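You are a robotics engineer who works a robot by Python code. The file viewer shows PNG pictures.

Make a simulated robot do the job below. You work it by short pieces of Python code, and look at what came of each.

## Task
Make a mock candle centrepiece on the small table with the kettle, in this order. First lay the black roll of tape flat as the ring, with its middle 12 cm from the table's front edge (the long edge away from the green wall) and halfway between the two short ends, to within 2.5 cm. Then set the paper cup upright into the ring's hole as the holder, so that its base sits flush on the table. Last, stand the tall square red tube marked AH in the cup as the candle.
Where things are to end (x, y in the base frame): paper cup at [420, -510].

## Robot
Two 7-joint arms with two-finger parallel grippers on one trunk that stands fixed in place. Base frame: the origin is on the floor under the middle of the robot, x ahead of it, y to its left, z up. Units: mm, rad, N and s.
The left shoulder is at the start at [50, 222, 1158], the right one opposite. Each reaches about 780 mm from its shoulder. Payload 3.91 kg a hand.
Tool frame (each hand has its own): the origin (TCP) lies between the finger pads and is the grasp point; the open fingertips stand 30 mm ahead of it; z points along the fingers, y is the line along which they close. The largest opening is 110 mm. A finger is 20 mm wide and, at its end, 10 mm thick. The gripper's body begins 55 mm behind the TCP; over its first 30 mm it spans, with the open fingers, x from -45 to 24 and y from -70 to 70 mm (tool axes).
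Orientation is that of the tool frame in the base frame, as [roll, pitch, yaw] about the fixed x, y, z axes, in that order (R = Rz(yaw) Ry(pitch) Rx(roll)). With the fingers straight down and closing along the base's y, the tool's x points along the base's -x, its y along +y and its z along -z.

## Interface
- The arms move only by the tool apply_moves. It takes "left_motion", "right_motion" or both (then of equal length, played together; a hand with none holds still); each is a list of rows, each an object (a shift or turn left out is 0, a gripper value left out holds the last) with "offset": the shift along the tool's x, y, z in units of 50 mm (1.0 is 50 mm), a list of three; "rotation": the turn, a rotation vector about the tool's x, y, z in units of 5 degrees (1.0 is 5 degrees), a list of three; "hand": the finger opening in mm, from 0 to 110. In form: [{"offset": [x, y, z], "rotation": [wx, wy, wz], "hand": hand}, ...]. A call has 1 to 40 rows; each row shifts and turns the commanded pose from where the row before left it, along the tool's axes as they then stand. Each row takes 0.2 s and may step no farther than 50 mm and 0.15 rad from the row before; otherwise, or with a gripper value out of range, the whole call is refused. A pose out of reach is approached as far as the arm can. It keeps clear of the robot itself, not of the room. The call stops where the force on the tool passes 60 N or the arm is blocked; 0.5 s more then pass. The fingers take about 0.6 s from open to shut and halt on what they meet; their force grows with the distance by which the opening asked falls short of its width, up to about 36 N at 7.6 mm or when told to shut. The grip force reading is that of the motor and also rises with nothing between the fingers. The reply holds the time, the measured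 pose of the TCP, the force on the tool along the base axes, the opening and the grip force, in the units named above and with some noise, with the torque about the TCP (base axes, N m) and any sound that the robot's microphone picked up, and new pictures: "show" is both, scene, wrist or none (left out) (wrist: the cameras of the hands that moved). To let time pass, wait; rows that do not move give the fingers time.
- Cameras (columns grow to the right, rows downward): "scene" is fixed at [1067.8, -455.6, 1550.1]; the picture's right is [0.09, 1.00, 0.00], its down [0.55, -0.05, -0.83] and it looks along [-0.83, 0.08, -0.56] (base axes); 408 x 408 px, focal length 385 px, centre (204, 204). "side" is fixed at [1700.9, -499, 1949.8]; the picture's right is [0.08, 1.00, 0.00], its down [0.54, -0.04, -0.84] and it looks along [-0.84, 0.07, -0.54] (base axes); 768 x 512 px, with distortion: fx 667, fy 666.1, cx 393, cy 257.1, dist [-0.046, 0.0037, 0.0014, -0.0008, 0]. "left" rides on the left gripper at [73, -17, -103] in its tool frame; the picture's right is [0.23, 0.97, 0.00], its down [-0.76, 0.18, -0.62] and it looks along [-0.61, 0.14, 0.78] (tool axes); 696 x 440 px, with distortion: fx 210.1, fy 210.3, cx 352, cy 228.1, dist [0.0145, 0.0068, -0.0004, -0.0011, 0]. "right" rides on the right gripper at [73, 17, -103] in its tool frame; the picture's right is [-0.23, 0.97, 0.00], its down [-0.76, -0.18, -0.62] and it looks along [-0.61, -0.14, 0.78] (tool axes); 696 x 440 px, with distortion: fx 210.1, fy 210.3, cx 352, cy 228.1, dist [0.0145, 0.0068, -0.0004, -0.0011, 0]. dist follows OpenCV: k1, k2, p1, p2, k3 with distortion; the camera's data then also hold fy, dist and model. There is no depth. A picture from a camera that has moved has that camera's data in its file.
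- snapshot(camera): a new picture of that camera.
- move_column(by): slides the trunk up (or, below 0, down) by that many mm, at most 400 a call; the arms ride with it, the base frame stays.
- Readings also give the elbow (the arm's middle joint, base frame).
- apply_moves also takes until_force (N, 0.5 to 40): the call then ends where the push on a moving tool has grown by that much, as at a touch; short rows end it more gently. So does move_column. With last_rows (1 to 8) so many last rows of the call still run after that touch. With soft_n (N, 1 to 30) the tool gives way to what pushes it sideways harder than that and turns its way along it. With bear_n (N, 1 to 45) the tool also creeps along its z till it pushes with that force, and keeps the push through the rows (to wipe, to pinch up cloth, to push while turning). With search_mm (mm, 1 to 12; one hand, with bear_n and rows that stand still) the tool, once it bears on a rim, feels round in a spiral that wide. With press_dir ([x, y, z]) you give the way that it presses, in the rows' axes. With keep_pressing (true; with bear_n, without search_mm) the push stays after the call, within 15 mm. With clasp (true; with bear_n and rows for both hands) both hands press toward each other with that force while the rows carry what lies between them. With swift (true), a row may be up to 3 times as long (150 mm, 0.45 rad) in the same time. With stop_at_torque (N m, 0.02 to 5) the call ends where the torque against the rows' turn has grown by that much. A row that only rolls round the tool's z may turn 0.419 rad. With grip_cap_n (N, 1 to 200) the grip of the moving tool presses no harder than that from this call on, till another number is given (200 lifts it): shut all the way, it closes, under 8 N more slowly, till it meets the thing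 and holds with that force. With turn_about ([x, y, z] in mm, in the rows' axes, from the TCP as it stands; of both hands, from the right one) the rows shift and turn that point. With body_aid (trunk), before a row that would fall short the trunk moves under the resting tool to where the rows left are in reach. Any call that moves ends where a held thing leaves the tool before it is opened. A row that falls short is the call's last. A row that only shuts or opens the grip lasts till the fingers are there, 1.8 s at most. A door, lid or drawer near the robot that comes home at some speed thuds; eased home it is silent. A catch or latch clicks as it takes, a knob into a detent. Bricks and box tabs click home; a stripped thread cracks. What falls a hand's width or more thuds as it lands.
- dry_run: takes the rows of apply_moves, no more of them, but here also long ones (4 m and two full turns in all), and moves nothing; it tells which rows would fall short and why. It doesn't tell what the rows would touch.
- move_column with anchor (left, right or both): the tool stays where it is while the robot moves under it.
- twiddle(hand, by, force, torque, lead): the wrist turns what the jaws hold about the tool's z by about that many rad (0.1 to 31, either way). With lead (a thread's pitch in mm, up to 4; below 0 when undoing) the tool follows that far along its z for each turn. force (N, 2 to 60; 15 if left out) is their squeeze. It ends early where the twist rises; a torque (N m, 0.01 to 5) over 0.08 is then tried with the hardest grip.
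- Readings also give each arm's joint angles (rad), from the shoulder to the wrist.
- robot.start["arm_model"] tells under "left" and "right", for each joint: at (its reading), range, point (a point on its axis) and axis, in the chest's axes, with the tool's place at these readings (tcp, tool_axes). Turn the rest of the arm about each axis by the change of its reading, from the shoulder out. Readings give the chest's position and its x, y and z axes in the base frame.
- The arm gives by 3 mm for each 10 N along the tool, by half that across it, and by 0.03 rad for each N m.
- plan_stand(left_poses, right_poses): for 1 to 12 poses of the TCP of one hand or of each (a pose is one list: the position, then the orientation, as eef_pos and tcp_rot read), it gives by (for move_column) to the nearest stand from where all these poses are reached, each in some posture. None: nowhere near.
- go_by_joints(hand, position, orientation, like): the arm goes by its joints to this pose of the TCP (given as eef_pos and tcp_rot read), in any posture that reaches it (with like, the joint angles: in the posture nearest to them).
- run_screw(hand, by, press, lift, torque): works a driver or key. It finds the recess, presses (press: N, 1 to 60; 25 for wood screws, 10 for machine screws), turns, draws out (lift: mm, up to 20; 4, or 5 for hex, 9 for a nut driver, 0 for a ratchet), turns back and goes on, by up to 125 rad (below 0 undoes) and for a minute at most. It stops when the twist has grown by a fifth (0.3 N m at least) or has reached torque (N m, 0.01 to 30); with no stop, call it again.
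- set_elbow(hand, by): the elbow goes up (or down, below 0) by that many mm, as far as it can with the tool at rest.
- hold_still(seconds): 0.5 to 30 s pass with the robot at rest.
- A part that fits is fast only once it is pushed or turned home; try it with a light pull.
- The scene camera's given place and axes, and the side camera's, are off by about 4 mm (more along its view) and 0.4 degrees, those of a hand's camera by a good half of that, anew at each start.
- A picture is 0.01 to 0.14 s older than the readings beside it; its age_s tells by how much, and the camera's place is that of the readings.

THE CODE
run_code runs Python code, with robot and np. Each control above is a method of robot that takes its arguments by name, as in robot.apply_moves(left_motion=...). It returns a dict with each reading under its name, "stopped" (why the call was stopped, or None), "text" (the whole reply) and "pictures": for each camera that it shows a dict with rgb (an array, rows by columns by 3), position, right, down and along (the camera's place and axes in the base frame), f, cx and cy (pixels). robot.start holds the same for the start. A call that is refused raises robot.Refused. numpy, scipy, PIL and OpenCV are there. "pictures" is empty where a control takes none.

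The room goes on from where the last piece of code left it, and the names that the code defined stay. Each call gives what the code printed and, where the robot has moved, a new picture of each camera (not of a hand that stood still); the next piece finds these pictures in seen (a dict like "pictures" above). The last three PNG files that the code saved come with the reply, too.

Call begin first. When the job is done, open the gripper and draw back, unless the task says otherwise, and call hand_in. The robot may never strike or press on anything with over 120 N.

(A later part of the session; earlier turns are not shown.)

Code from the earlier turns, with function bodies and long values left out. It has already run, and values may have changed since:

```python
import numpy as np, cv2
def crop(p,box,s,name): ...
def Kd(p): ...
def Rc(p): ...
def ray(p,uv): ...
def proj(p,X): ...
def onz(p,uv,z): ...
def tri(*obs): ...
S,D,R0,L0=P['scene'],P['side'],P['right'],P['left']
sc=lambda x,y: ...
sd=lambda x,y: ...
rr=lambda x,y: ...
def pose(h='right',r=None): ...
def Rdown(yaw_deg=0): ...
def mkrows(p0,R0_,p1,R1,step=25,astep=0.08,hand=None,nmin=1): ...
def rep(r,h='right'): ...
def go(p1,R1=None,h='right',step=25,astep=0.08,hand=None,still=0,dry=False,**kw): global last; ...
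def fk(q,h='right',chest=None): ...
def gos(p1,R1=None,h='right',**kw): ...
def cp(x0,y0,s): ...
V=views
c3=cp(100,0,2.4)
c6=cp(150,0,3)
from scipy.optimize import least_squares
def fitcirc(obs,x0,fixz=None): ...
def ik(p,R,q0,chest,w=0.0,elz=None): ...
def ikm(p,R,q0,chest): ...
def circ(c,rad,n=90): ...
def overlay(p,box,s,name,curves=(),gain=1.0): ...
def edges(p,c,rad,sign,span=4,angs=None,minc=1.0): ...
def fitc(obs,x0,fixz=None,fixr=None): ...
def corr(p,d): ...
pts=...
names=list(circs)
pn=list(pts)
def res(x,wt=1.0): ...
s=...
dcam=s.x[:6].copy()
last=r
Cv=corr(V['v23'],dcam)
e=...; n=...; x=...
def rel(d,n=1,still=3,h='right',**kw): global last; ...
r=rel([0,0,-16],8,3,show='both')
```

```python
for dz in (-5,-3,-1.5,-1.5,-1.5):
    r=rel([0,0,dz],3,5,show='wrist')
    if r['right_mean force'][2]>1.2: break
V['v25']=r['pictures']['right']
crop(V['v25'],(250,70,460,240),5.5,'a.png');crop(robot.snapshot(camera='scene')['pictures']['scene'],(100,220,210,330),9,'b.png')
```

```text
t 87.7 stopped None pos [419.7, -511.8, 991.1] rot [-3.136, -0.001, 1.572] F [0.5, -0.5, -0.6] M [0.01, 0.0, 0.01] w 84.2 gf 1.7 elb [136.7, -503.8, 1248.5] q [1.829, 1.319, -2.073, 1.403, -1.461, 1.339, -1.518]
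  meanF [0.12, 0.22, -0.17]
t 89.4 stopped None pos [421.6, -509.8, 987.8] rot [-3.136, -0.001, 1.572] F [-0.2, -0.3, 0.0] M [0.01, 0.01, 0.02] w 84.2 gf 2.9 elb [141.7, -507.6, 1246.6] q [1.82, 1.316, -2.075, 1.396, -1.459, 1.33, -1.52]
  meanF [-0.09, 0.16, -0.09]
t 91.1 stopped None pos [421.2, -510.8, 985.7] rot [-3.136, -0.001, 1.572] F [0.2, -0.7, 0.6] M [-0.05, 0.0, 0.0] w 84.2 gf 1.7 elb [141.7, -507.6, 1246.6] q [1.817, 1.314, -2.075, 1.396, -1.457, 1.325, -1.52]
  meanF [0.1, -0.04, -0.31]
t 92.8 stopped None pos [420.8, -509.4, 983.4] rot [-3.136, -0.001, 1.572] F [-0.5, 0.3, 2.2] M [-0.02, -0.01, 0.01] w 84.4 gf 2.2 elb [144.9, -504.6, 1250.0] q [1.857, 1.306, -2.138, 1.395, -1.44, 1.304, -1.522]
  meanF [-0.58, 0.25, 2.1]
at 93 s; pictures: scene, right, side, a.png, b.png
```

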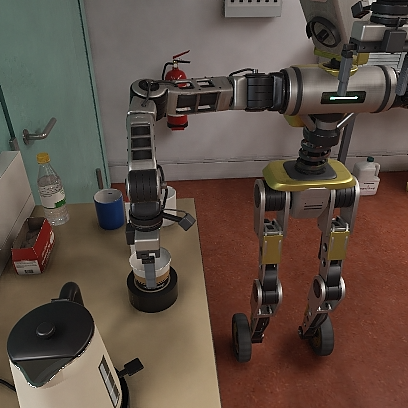

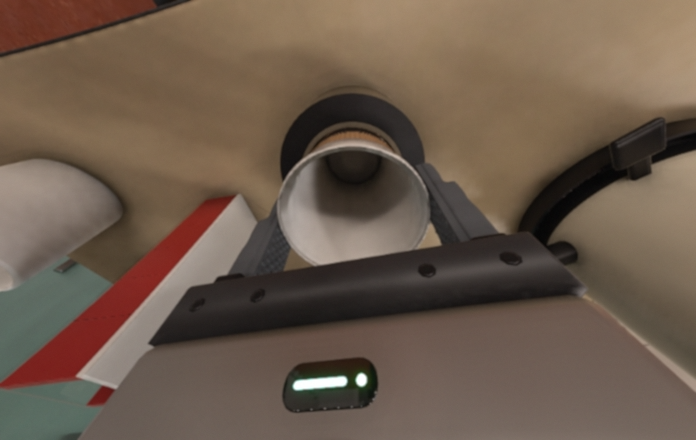

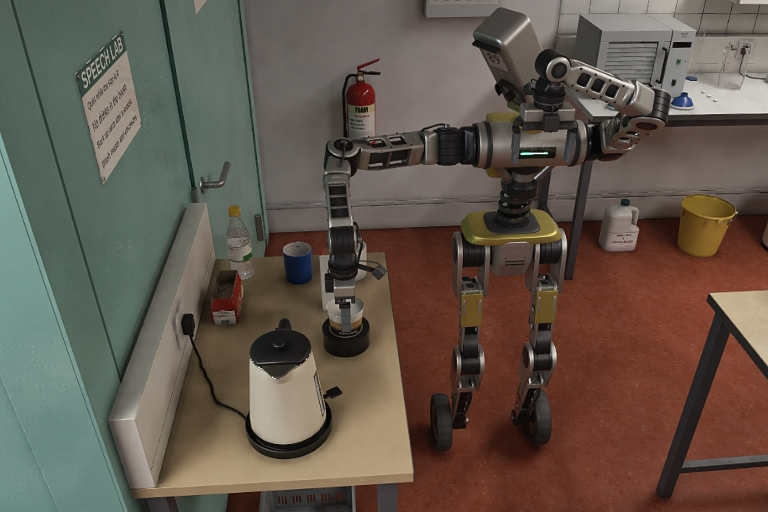

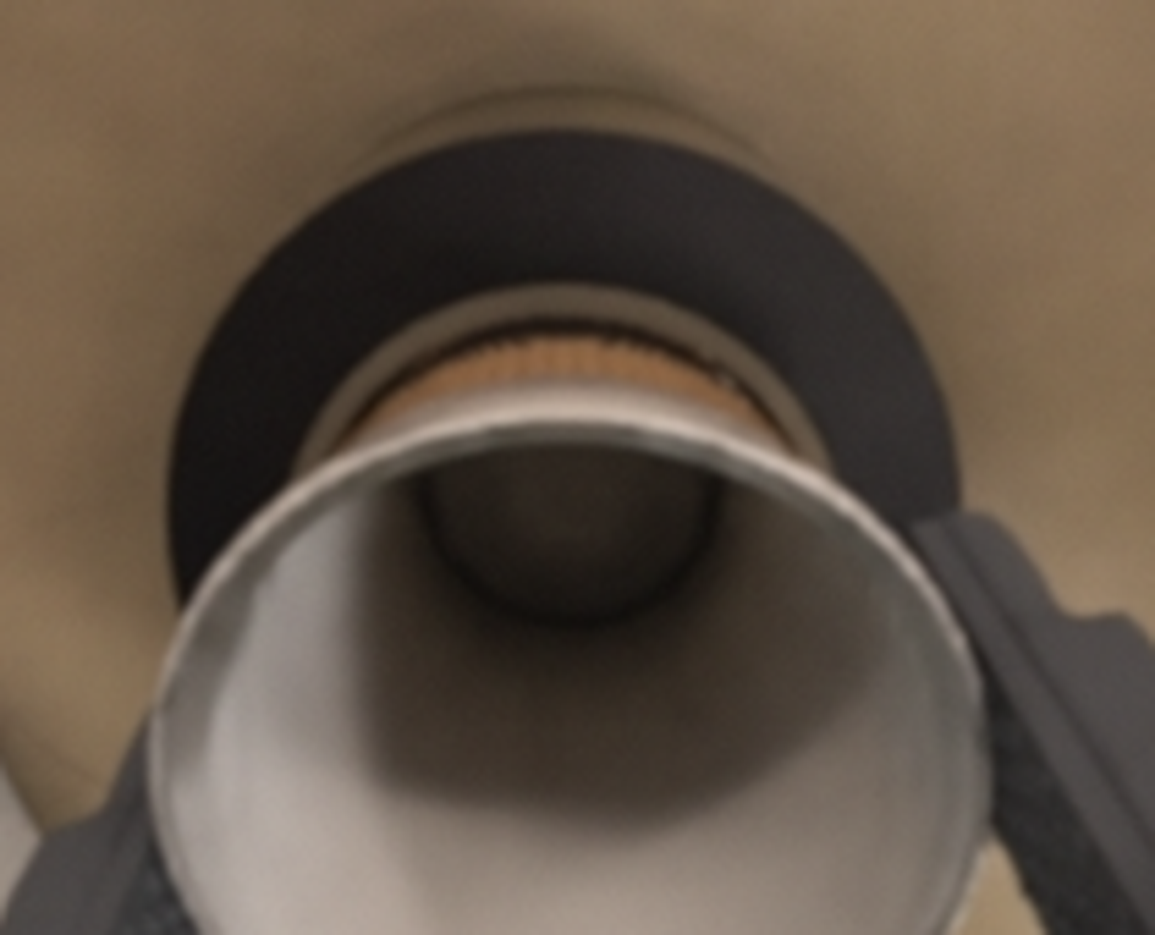

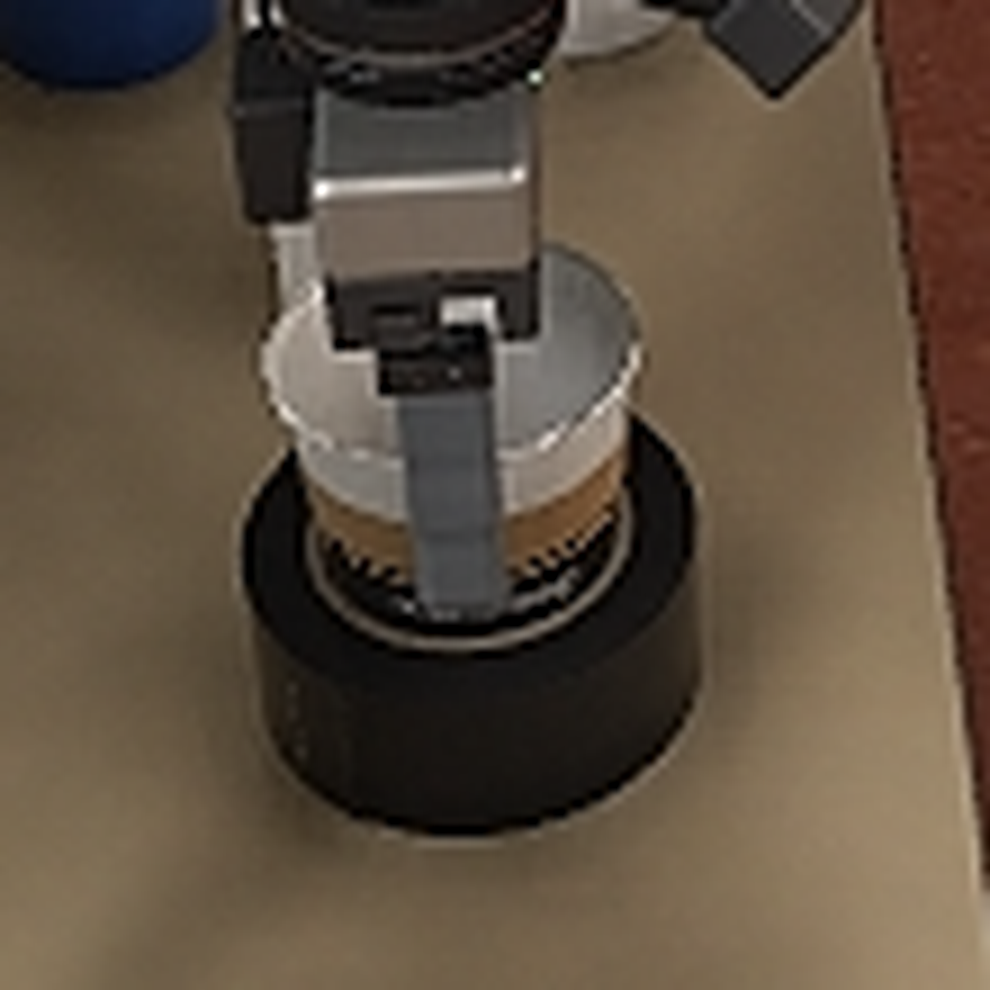

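```python
r=robot.apply_moves(right_motion=[{'hand':88},{},{'hand':93},{},{'hand':100},{'hand':110},{},{}]);last=r;rep(r)
r=rel([0,0,55],8,3,show='wrist');V['v26']=r['pictures']['right']
r=gos([420,-560,1130],Rdown(-90),step=15,still=3,show='both');V['v27']=r['pictures']['right']
obs=[]
for k in ('v26','v27'):
    Cv=corr(V[k],dcam);e=edges(Cv,[419.5,-511,991.4],45.3,-1,span=3);obs.append((Cv,e))
    print(k,fitc([(Cv,e)],[419.5,-511,991.4,45.3],fixr=45.3),fitc([(Cv,e)],[419.5,-511,991.4,45.3],fixz=991.4))
print(fitc(obs,[419.5,-511,991.4,45.3]))
overlay(Cv,(200,0,510,230),3.8,'a.png',[circ([419.5,-511,991.4],45.3),circ([419.5,-511,928.7],57)],1.5);crop(r['pictures']['scene'],(100,220,210,330),9,'b.png')
```

```text
t 95.0 stopped None pos [420.6, -509.6, 983.1] rot [-3.136, -0.001, 1.572] F [-0.6, 0.8, 0.8] M [0.02, -0.02, -0.01] w 109.9 gf 0.2 elb [144.3, -503.5, 1249.7] q [1.857, 1.306, -2.138, 1.396, -1.442, 1.304, -1.52]
t 97.3 stopped None pos [421.1, -510.6, 1038.5] rot [-3.136, -0.001, 1.572] F [-0.3, -0.3, 1.0] M [0.0, 0.0, 0.01] w 109.9 gf 0.1 elb [135.8, -507.1, 1257.3] q [1.957, 1.332, -2.068, 1.417, -1.461, 1.47, -1.515]
  meanF [0.04, 0.13, 0.01]
t 99.4 stopped None pos [418.3, -558.5, 1130.6] rot [3.138, -0.002, 1.573] F [0.8, 0.2, 0.1] M [0.02, 0.01, 0.03] w 109.9 gf 0.1 elb [140.6, -502.6, 1272.9] q [2.087, 1.299, -1.957, 1.192, -1.485, 1.723, -1.698]
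v26 (array([ 420.9, -512. ,  990.7,   45.3]), np.float64(0.48), 64) (array([ 421. , -511.7,  991.4,   45.1]), np.float64(0.47), 64)
v27 (array([ 419.4, -511.3,  987.3,   45.3]), np.float64(0.33), 64) (array([ 419.6, -510.9,  991.4,   44.5]), np.float64(0.32), 64)
(array([ 420.5, -510.8,  993.4,   44.4]), np.float64(0.54), 124)
at 99 s; pictures: scene, right, side, a.png, b.png
```

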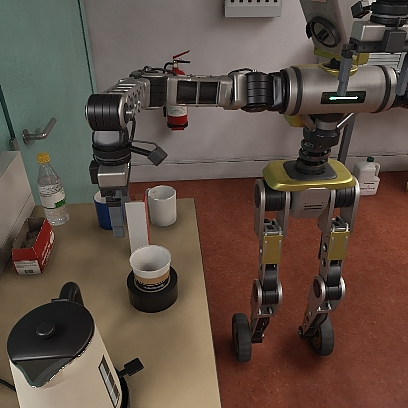

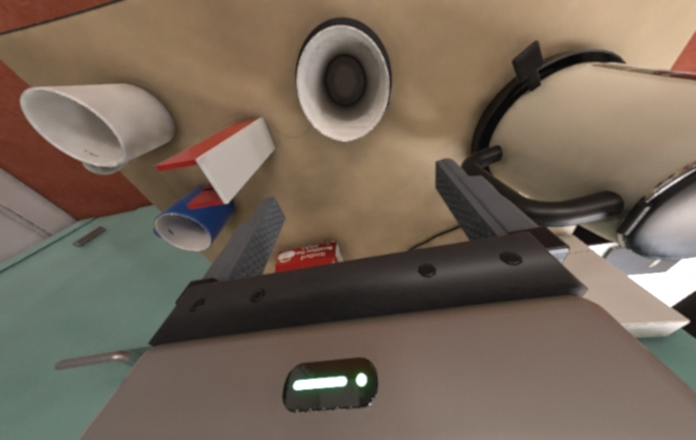

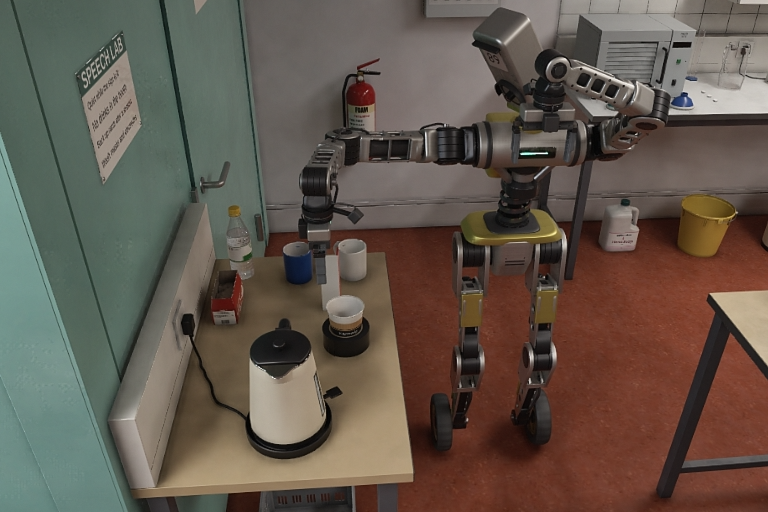

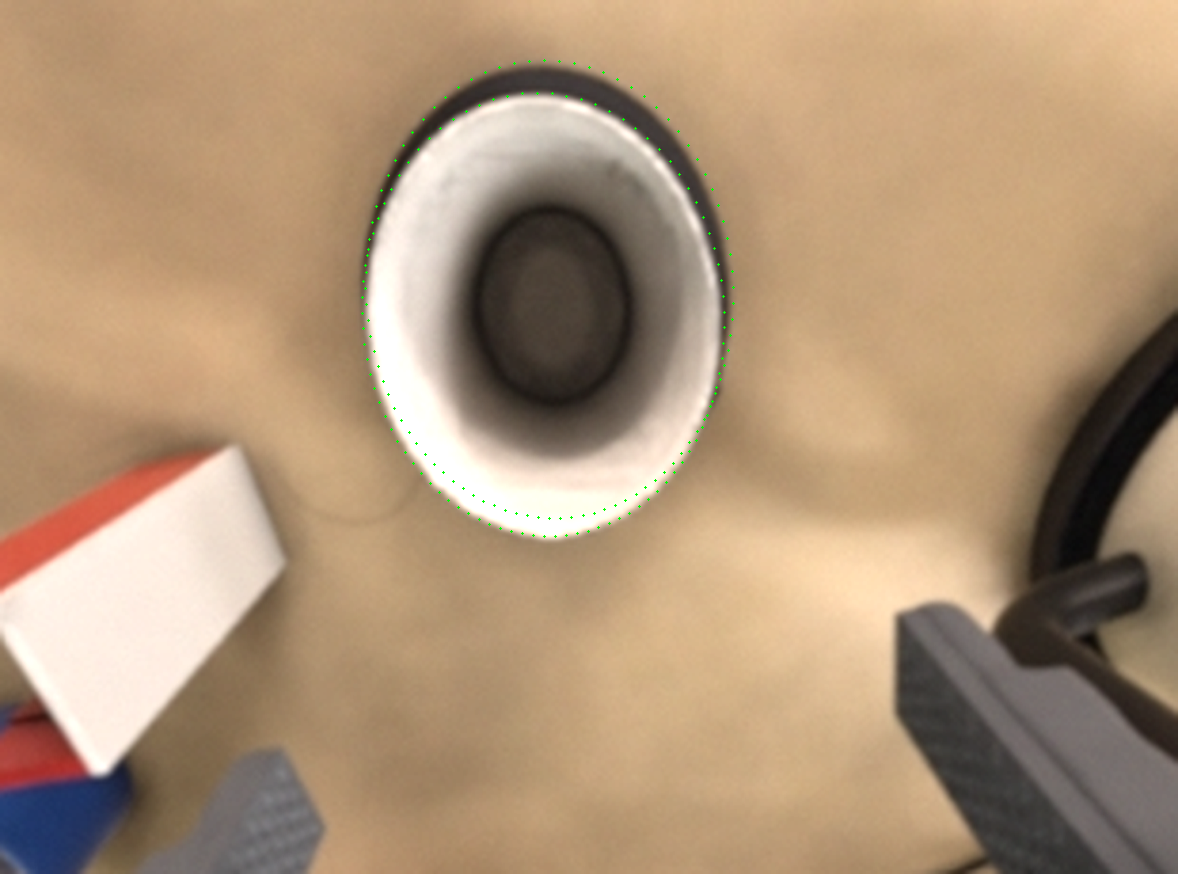

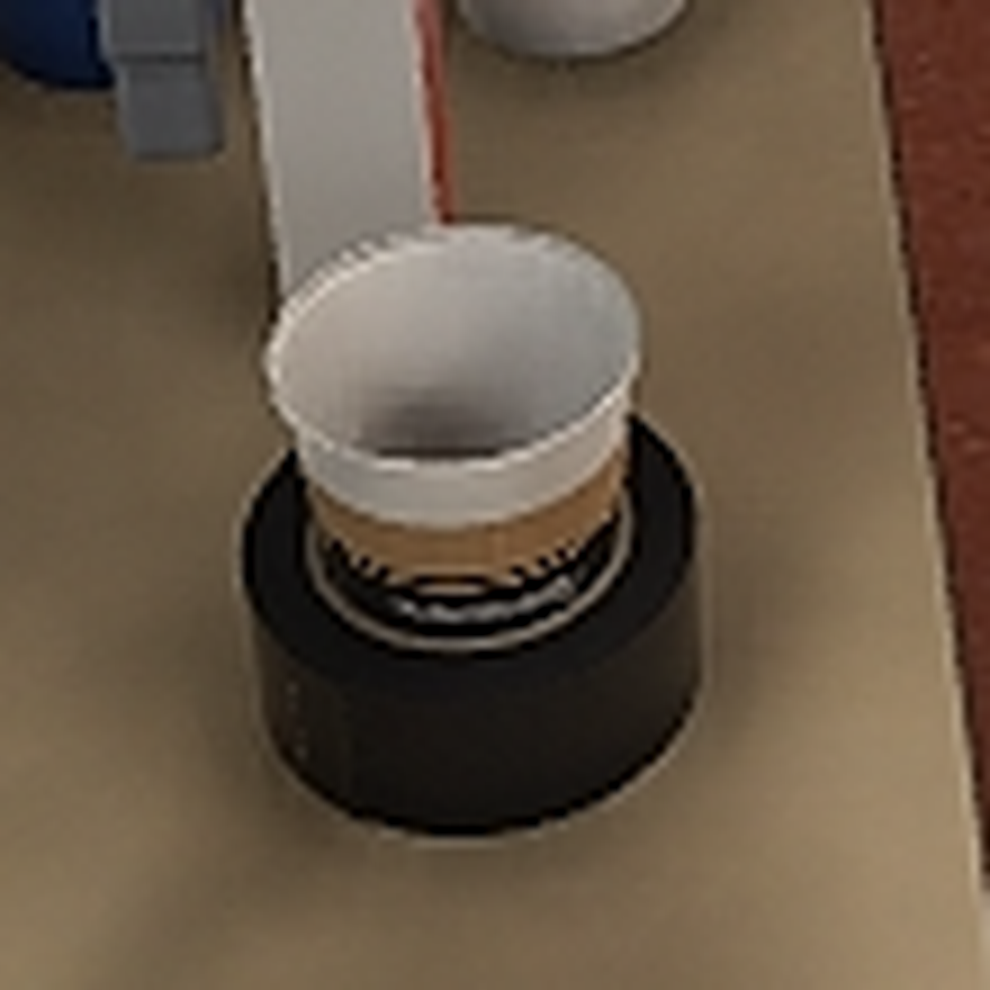

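```python
r=gos([400,-590,1145],Rdown(-180),step=15,astep=0.12,hand=80,still=3,show='wrist');V['v28']=r['pictures']['right']
r=gos([300,-590,1140],Rdown(-225),step=15,astep=0.12,still=3,show='wrist');V['v29']=r['pictures']['right']
r=gos([210,-600,1130],Rdown(-265),step=15,astep=0.12,still=3,show='wrist');V['v30']=r['pictures']['right']
def around(p,X,w,h,s,name,curves=(),gain=1.3):
    u=proj(p,X)[0];b=(int(u[0]-w),int(u[1]-h),int(u[0]+w),int(u[1]+h));overlay(p,b,s,name,curves,gain);print(name,b,s);return cp(b[0],b[1],s)
k28=around(V['v28'],[265,-545,985],70,70,7,'a.png');k29=around(V['v29'],[265,-545,985],70,70,7,'b.png');k30=around(V['v30'],[265,-545,985],70,70,7,'c.png')
```

```text
t 102.9 stopped None pos [401.3, -591.9, 1145.5] rot [3.139, 0.006, -0.005] F [-0.1, 0.2, 0.6] M [-0.03, -0.03, 0.0] w 79.8 gf 0.1 elb [132.9, -505.5, 1283.2] q [2.183, 1.306, -2.033, 1.096, -1.501, 1.761, -0.236]
t 105.0 stopped None pos [301.9, -589.6, 1139.4] rot [-3.138, -0.007, -0.79] F [1.5, 0.5, -0.2] M [0.02, -0.01, -0.01] w 79.8 gf 0.0 elb [41.7, -516.8, 1216.5] q [2.295, 1.688, -1.88, 1.51, -1.682, 1.967, 0.6]
t 107.1 stopped None pos [208.9, -599.9, 1129.0] rot [3.141, 0.001, -1.484] F [-0.4, 0.3, -0.6] M [0.03, 0.01, 0.02] w 79.8 gf 0.0 elb [-37.4, -508.7, 1202.7] q [1.944, 1.955, -1.503, 1.691, -1.667, 2.0, 1.192]
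a.png (273, 161, 413, 301) 7
b.png (287, 116, 427, 256) 7
c.png (246, 122, 386, 262) 7
at 107 s; pictures: scene, right, side, a.png, b.png, c.png
```

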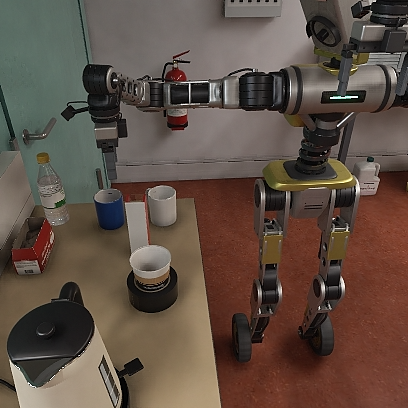

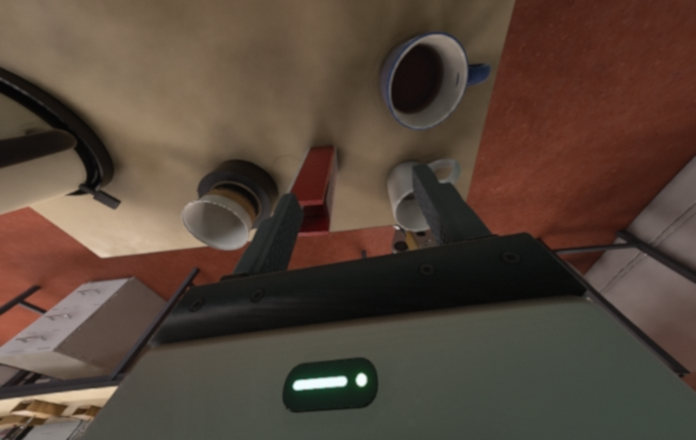

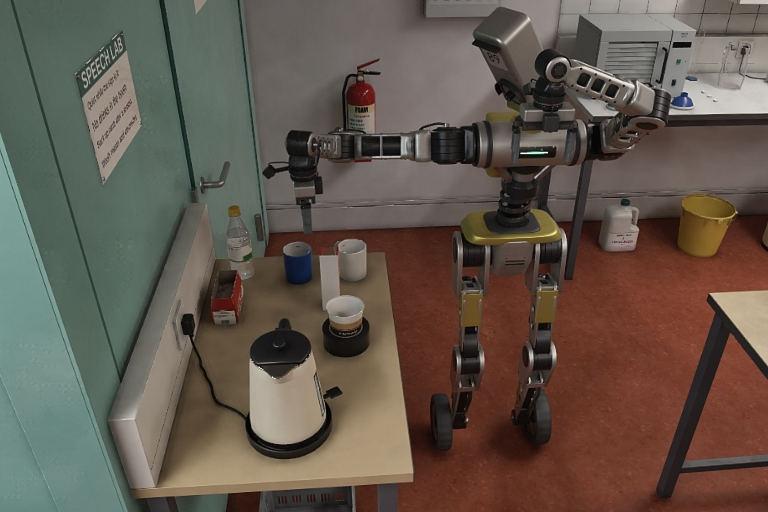

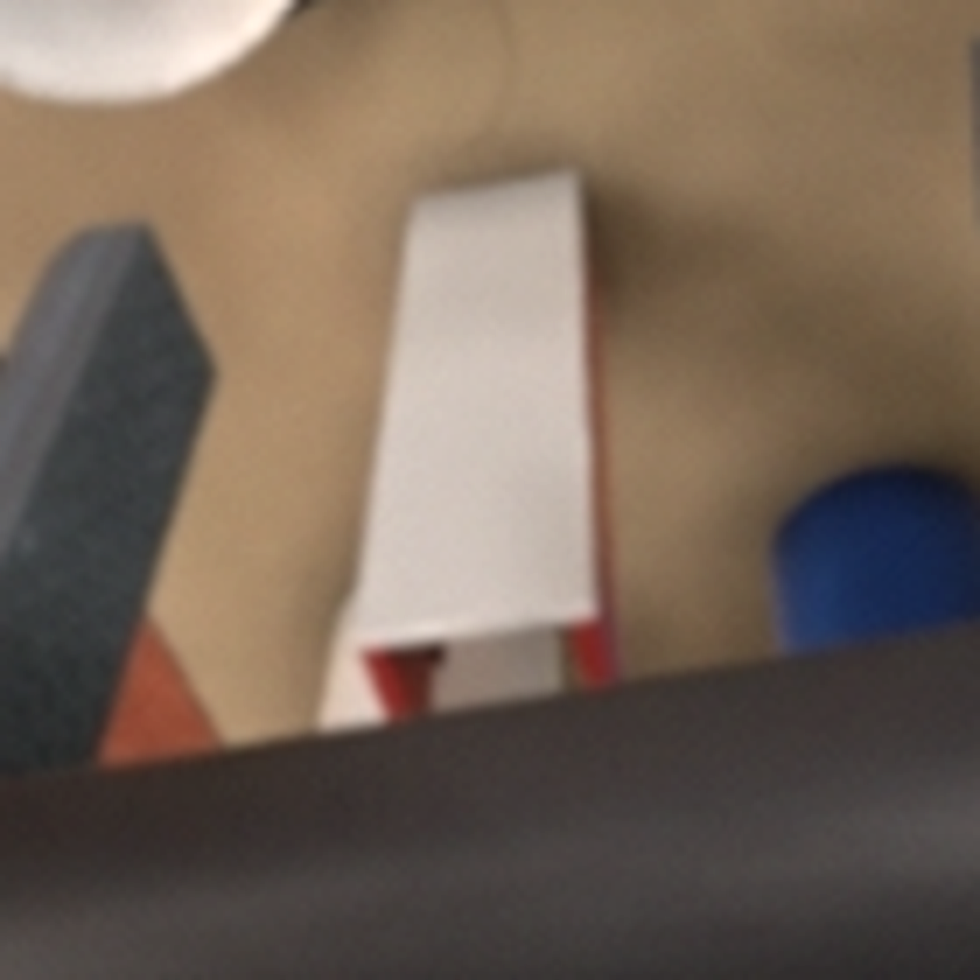

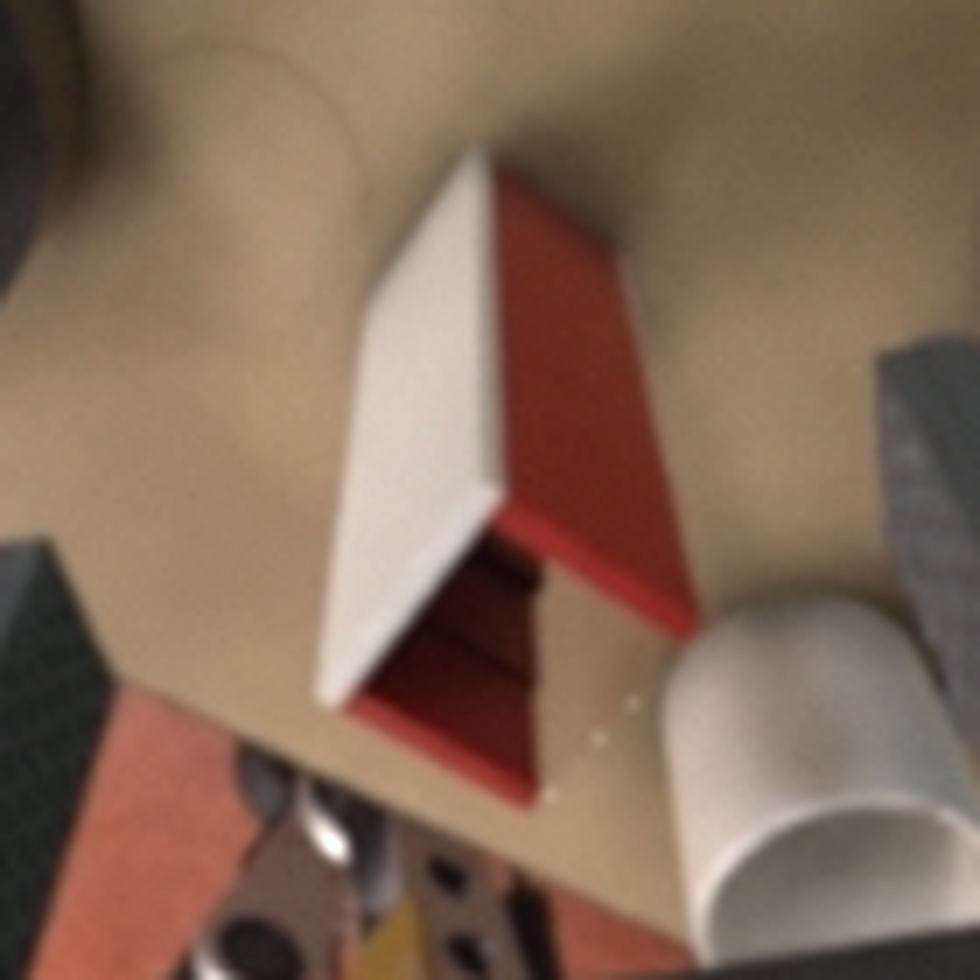

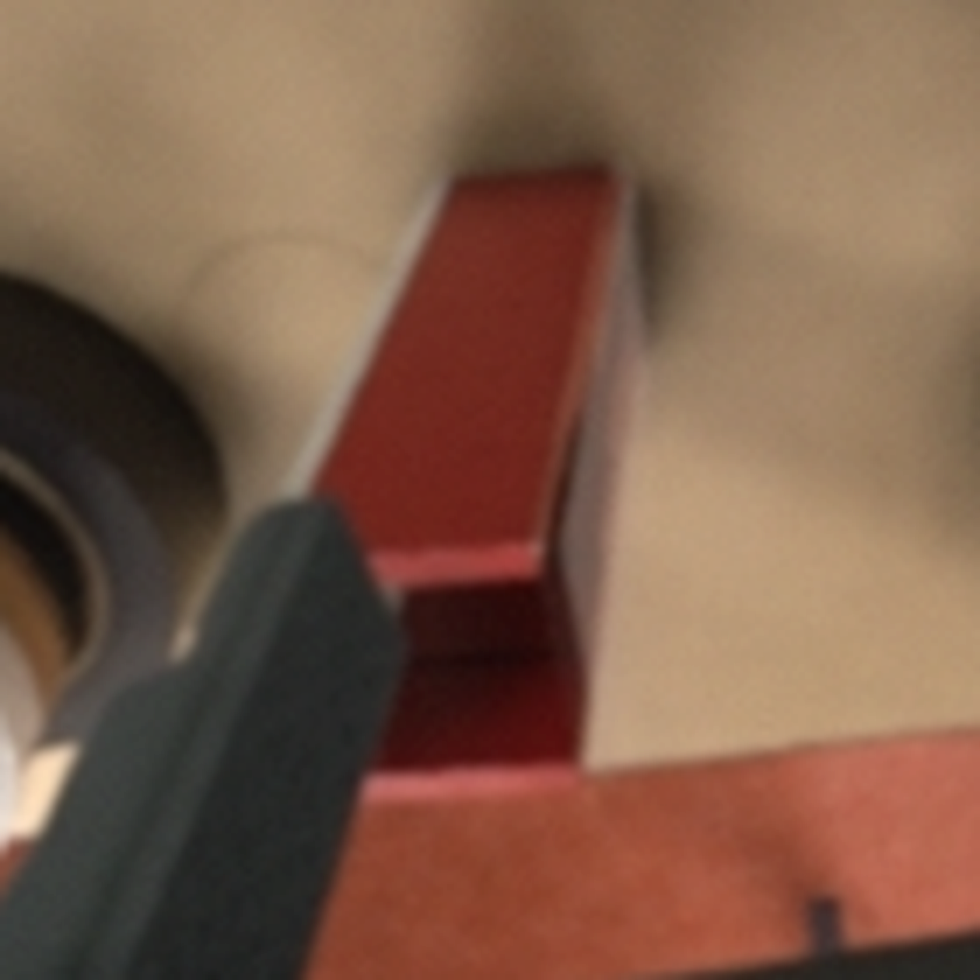

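```python
pts['Bb']+= [('v28',k28(415,197)),('v29',k29(367,312))]
pts['Cb']+= [('v28',k28(577,171)),('v29',k29(480,147))]
pts['B']+= [('v28',k28(357,632)),('v29',k29(318,693))]
pts['C']+= [('v28',k28(598,600)),('v29',k29(488,480))]
pts['D']+= [('v29',k29(703,620)),('v30',k30(540,545))]
pts['A']+= [('v29',k29(530,810))]
s=least_squares(res,s.x,loss='soft_l1',args=(0.7,));dcam=s.x[:6].copy();print(dcam,s.cost)
for i,n in enumerate(names):print(n,s.x[6+4*i:10+4*i])
T={n:s.x[22+3*i:25+3*i] for i,n in enumerate(pn)}
for n in T:print(n,T[n],[np.linalg.norm(proj(corr(V[k],dcam),T[n])[0]-u).round(1) for k,u in pts[n]])
for a,b in (('B','C'),('Bb','Cb'),('A','D')):
    d=T[a]-T[b];print(a,b,np.linalg.norm(d[:2]).round(1),np.degrees(np.arctan2(d[1],d[0])).round(1)-90)
r=gos([266,-546,1125],Rdown(-183.5),step=15,astep=0.12,still=3,show='wrist');V['v31']=r['pictures']['right']
k31=around(corr(V['v31'],dcam),[265,-545,1010],70,70,7,'a.png',[np.array(list(T.values()))])
```

```text
[-0.61  2.54  2.72 -0.36 -3.44  3.36] 42.04005977555362
tapeA [ 495.06 -459.53  925.93   41.9 ]
tapeB [ 447.19 -499.68  929.91   40.85]
tapeC [ 420.07 -511.44  928.5    41.06]
cup [ 275.53 -709.94  991.21   45.23]
A [ 247.57 -523.12 1050.21] [np.float64(1.9), np.float64(1.1), np.float64(2.1), np.float64(1.7), np.float64(1.2), np.float64(0.7), np.float64(0.5)]
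B [ 288.85 -524.07 1051.45] [np.float64(1.1), np.float64(0.9), np.float64(0.6), np.float64(4.5), np.float64(1.1), np.float64(0.9), np.float64(1.2), np.float64(1.2)]
C [ 285.92 -570.45 1050.92] [np.float64(1.5), np.float64(1.3), np.float64(0.6), np.float64(0.5), np.float64(1.1), np.float64(2.8), np.float64(0.7), np.float64(0.2)]
D [ 244.59 -567.24 1049.7 ] [np.float64(1.3), np.float64(2.8), np.float64(0.8), np.float64(0.3), np.float64(1.0), np.float64(1.2), np.float64(2.3), np.float64(0.4), np.float64(0.1)]
Bb [ 288.51 -523.16  881.1 ] [np.float64(1.3), np.float64(0.7), np.float64(0.9), np.float64(0.9), np.float64(0.5), np.float64(1.0), np.float64(0.9), np.float64(0.3), np.float64(0.8), np.float64(0.5)]
Cb [ 285.83 -569.93  880.13] [np.float64(1.2), np.float64(0.4), np.float64(0.1), np.float64(0.9), np.float64(0.5), np.float64(0.5), np.float64(0.4), np.float64(0.2)]
B C 46.5 -3.5999999999999943
Bb Cb 46.8 -3.299999999999997
A D 44.2 -3.9000000000000057
t 110.2 stopped None pos [264.7, -545.5, 1126.5] rot [-3.137, 0.006, -0.057] F [-0.5, -0.5, 0.3] M [0.0, -0.02, 0.02] w 79.8 gf 0.0 elb [-15.3, -512.4, 1252.6] q [1.442, 1.852, -1.203, 1.785, -1.478, 1.805, 0.009]
a.png (282, 78, 422, 218) 7
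at 110 s; pictures: scene, right, side, a.png
```

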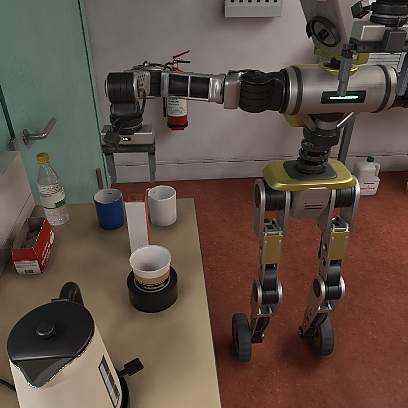

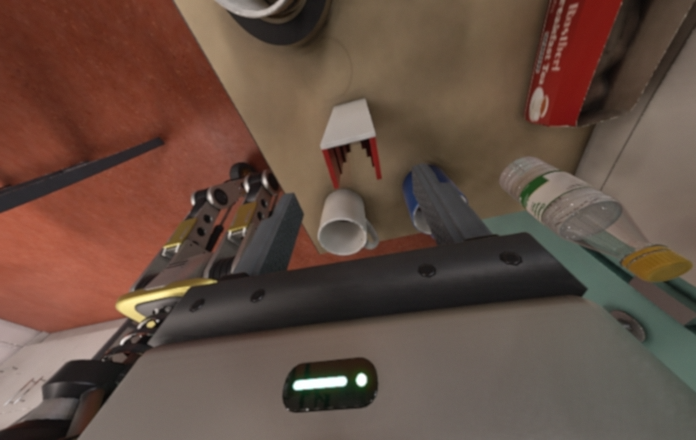

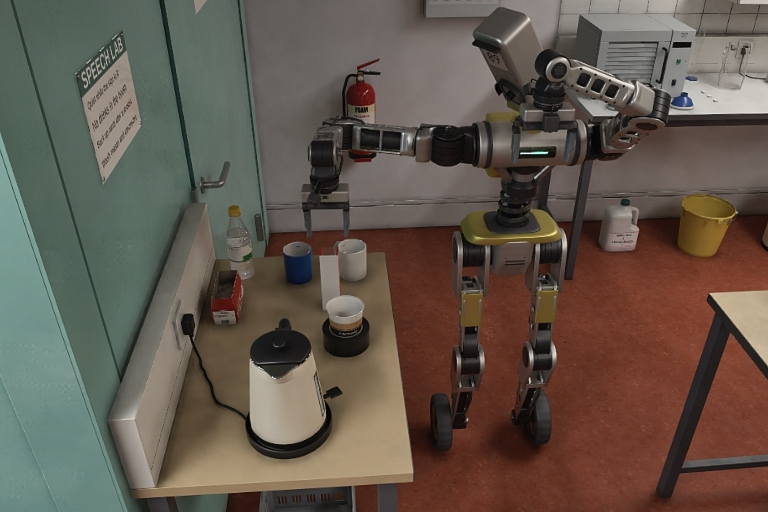

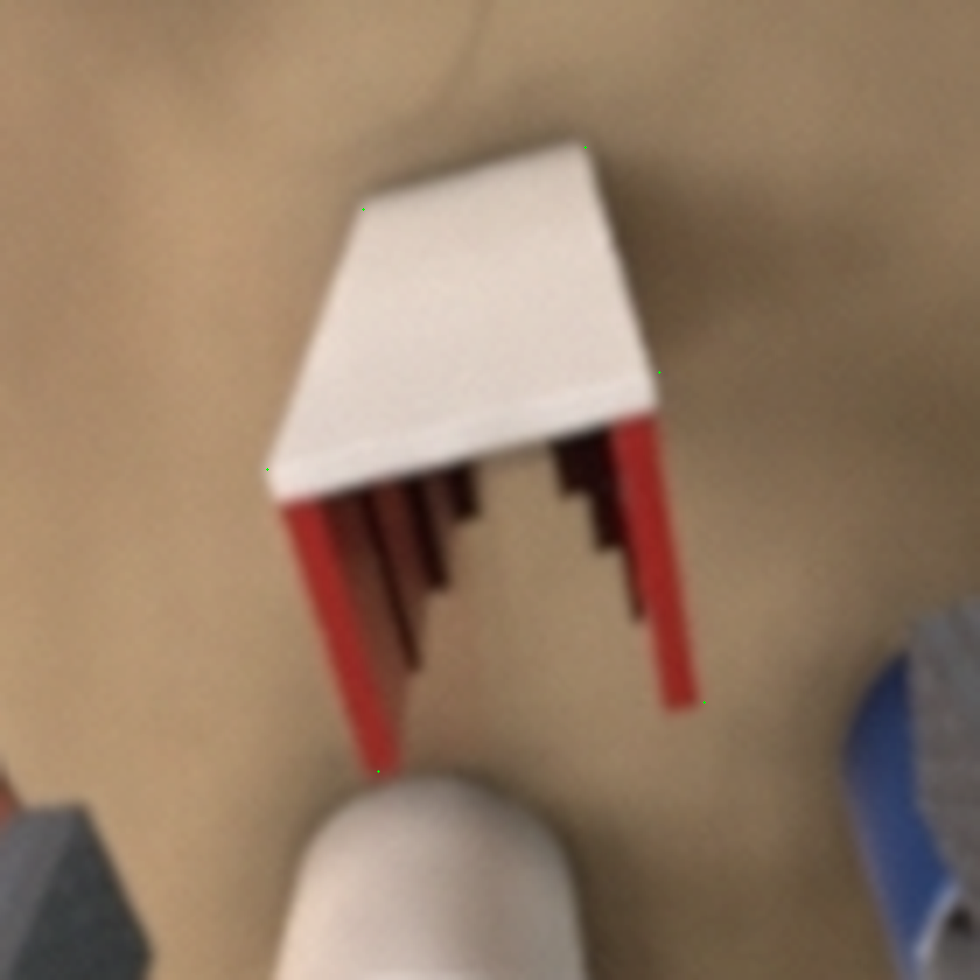

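```python
r=gos([264.5,-545.3,1090],Rdown(-183.5),step=10,still=2)
r=gos([264.5,-545.3,1035],Rdown(-183.5),step=6,still=3,until_force=3,show='both');V['v32']=r['pictures']['right']
k32=around(corr(V['v32'],dcam),[265,-545,1020],130,110,4,'a.png',[np.array(list(T.values()))]);crop(r['pictures']['scene'],(90,130,200,270),7,'b.png')
```

```text
t 111.5 stopped None pos [264.7, -546.1, 1091.2] rot [3.138, -0.003, -0.059] F [0.2, 0.5, -0.9] M [-0.02, 0.01, 0.0] w 79.8 gf 0.1 elb [-21.7, -510.1, 1248.6] q [1.438, 1.88, -1.325, 1.824, -1.508, 1.672, 0.01]
t 114.5 stopped None pos [265.5, -544.8, 1033.8] rot [3.141, -0.004, -0.063] F [0.2, 0.3, 0.0] M [-0.01, -0.05, -0.01] w 79.8 gf 0.0 elb [-19.3, -511.8, 1250.3] q [1.365, 1.883, -1.459, 1.834, -1.532, 1.47, 0.016]
a.png (224, 93, 484, 313) 4
at 115 s; pictures: scene, right, side, a.png, b.png
```

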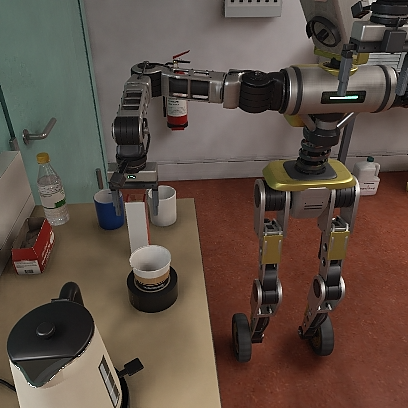

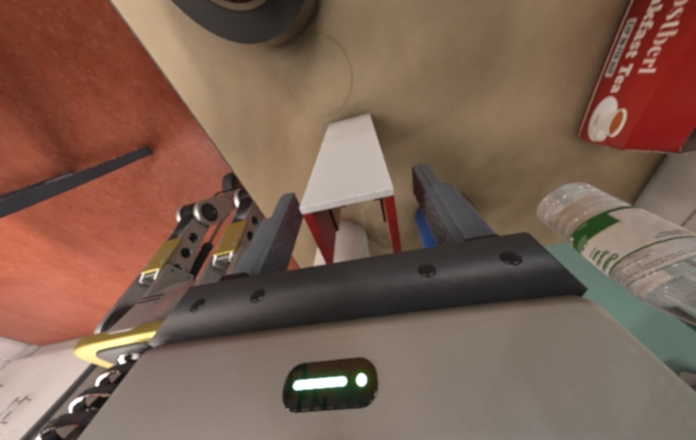

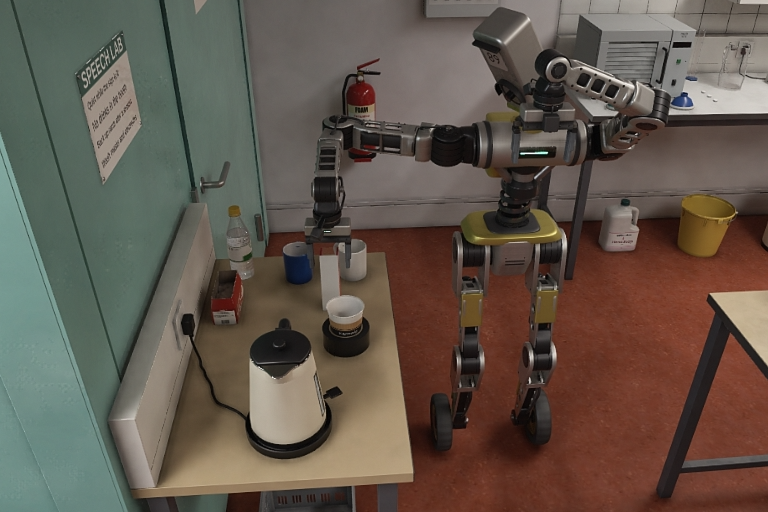

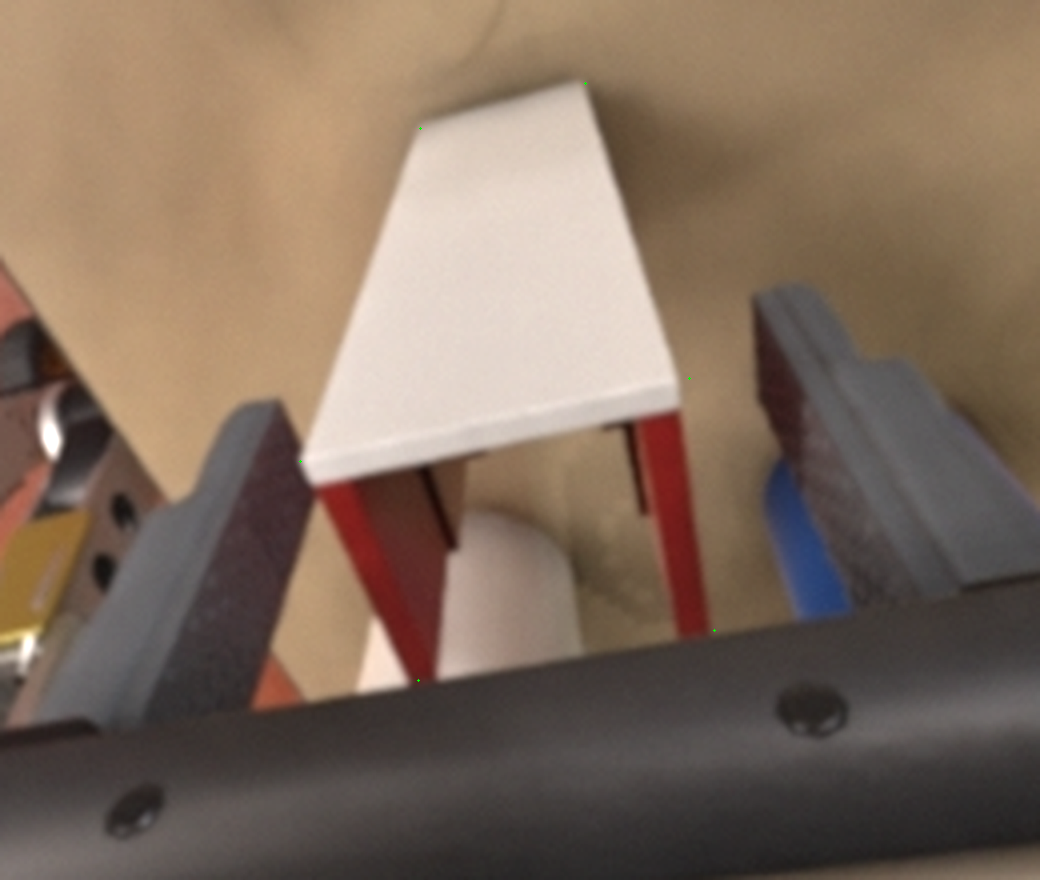

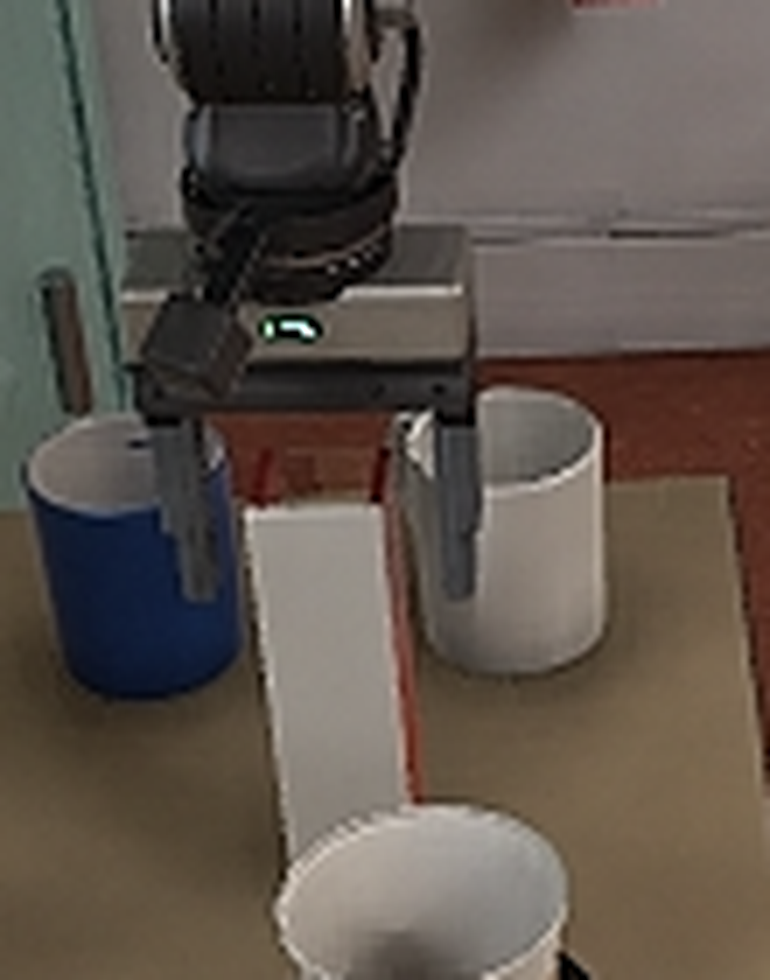

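```python
r=robot.apply_moves(right_motion=[{'hand':56},{},{}],grip_cap_n=6);last=r;rep(r)
r=robot.apply_moves(right_motion=[{'hand':36},{},{},{},{}],grip_cap_n=6);last=r;rep(r)
r=robot.apply_moves(right_motion=[{'hand':30},{},{},{},{}],grip_cap_n=14,show='wrist');last=r;rep(r);V['v33']=r['pictures']['right'];pg,Rg=pose()
r=rel([0,0,25],5,5,show='both');V['v34']=r['pictures']['right']
crop(V['v33'],(224,93,484,313),4,'a.png');crop(V['v34'],(224,93,484,313),4,'b.png')
```

```text
t 116.7 stopped None pos [265.4, -544.8, 1033.8] rot [3.141, -0.004, -0.063] F [-0.5, -0.3, -0.2] M [0.0, 0.0, -0.01] w 56.0 gf 0.1 elb [-19.3, -511.8, 1250.3] q [1.365, 1.883, -1.459, 1.834, -1.532, 1.47, 0.016]
t 118.7 stopped None pos [265.4, -545.0, 1033.8] rot [3.141, -0.004, -0.063] F [-0.3, -1.0, 0.0] M [0.04, 0.01, -0.04] w 46.0 gf 7.8 elb [-19.3, -511.8, 1250.3] q [1.365, 1.883, -1.459, 1.833, -1.532, 1.47, 0.014]
t 120.1 stopped None pos [265.4, -545.1, 1033.8] rot [3.141, -0.004, -0.063] F [-0.8, -1.3, -1.3] M [-0.01, 0.01, 0.01] w 45.8 gf 14.2 elb [-19.3, -511.8, 1250.3] q [1.365, 1.883, -1.459, 1.833, -1.531, 1.47, 0.014]
t 122.2 stopped None pos [264.7, -544.7, 1059.8] rot [3.141, -0.004, -0.063] F [-0.3, 0.3, -3.2] M [-0.01, 0.02, 0.01] w 45.8 gf 14.1 elb [-18.5, -511.3, 1252.2] q [1.377, 1.888, -1.384, 1.834, -1.513, 1.553, 0.016]
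  meanF [-0.18, -0.33, -2.98]
at 122 s; pictures: scene, right, side, a.png, b.png
```

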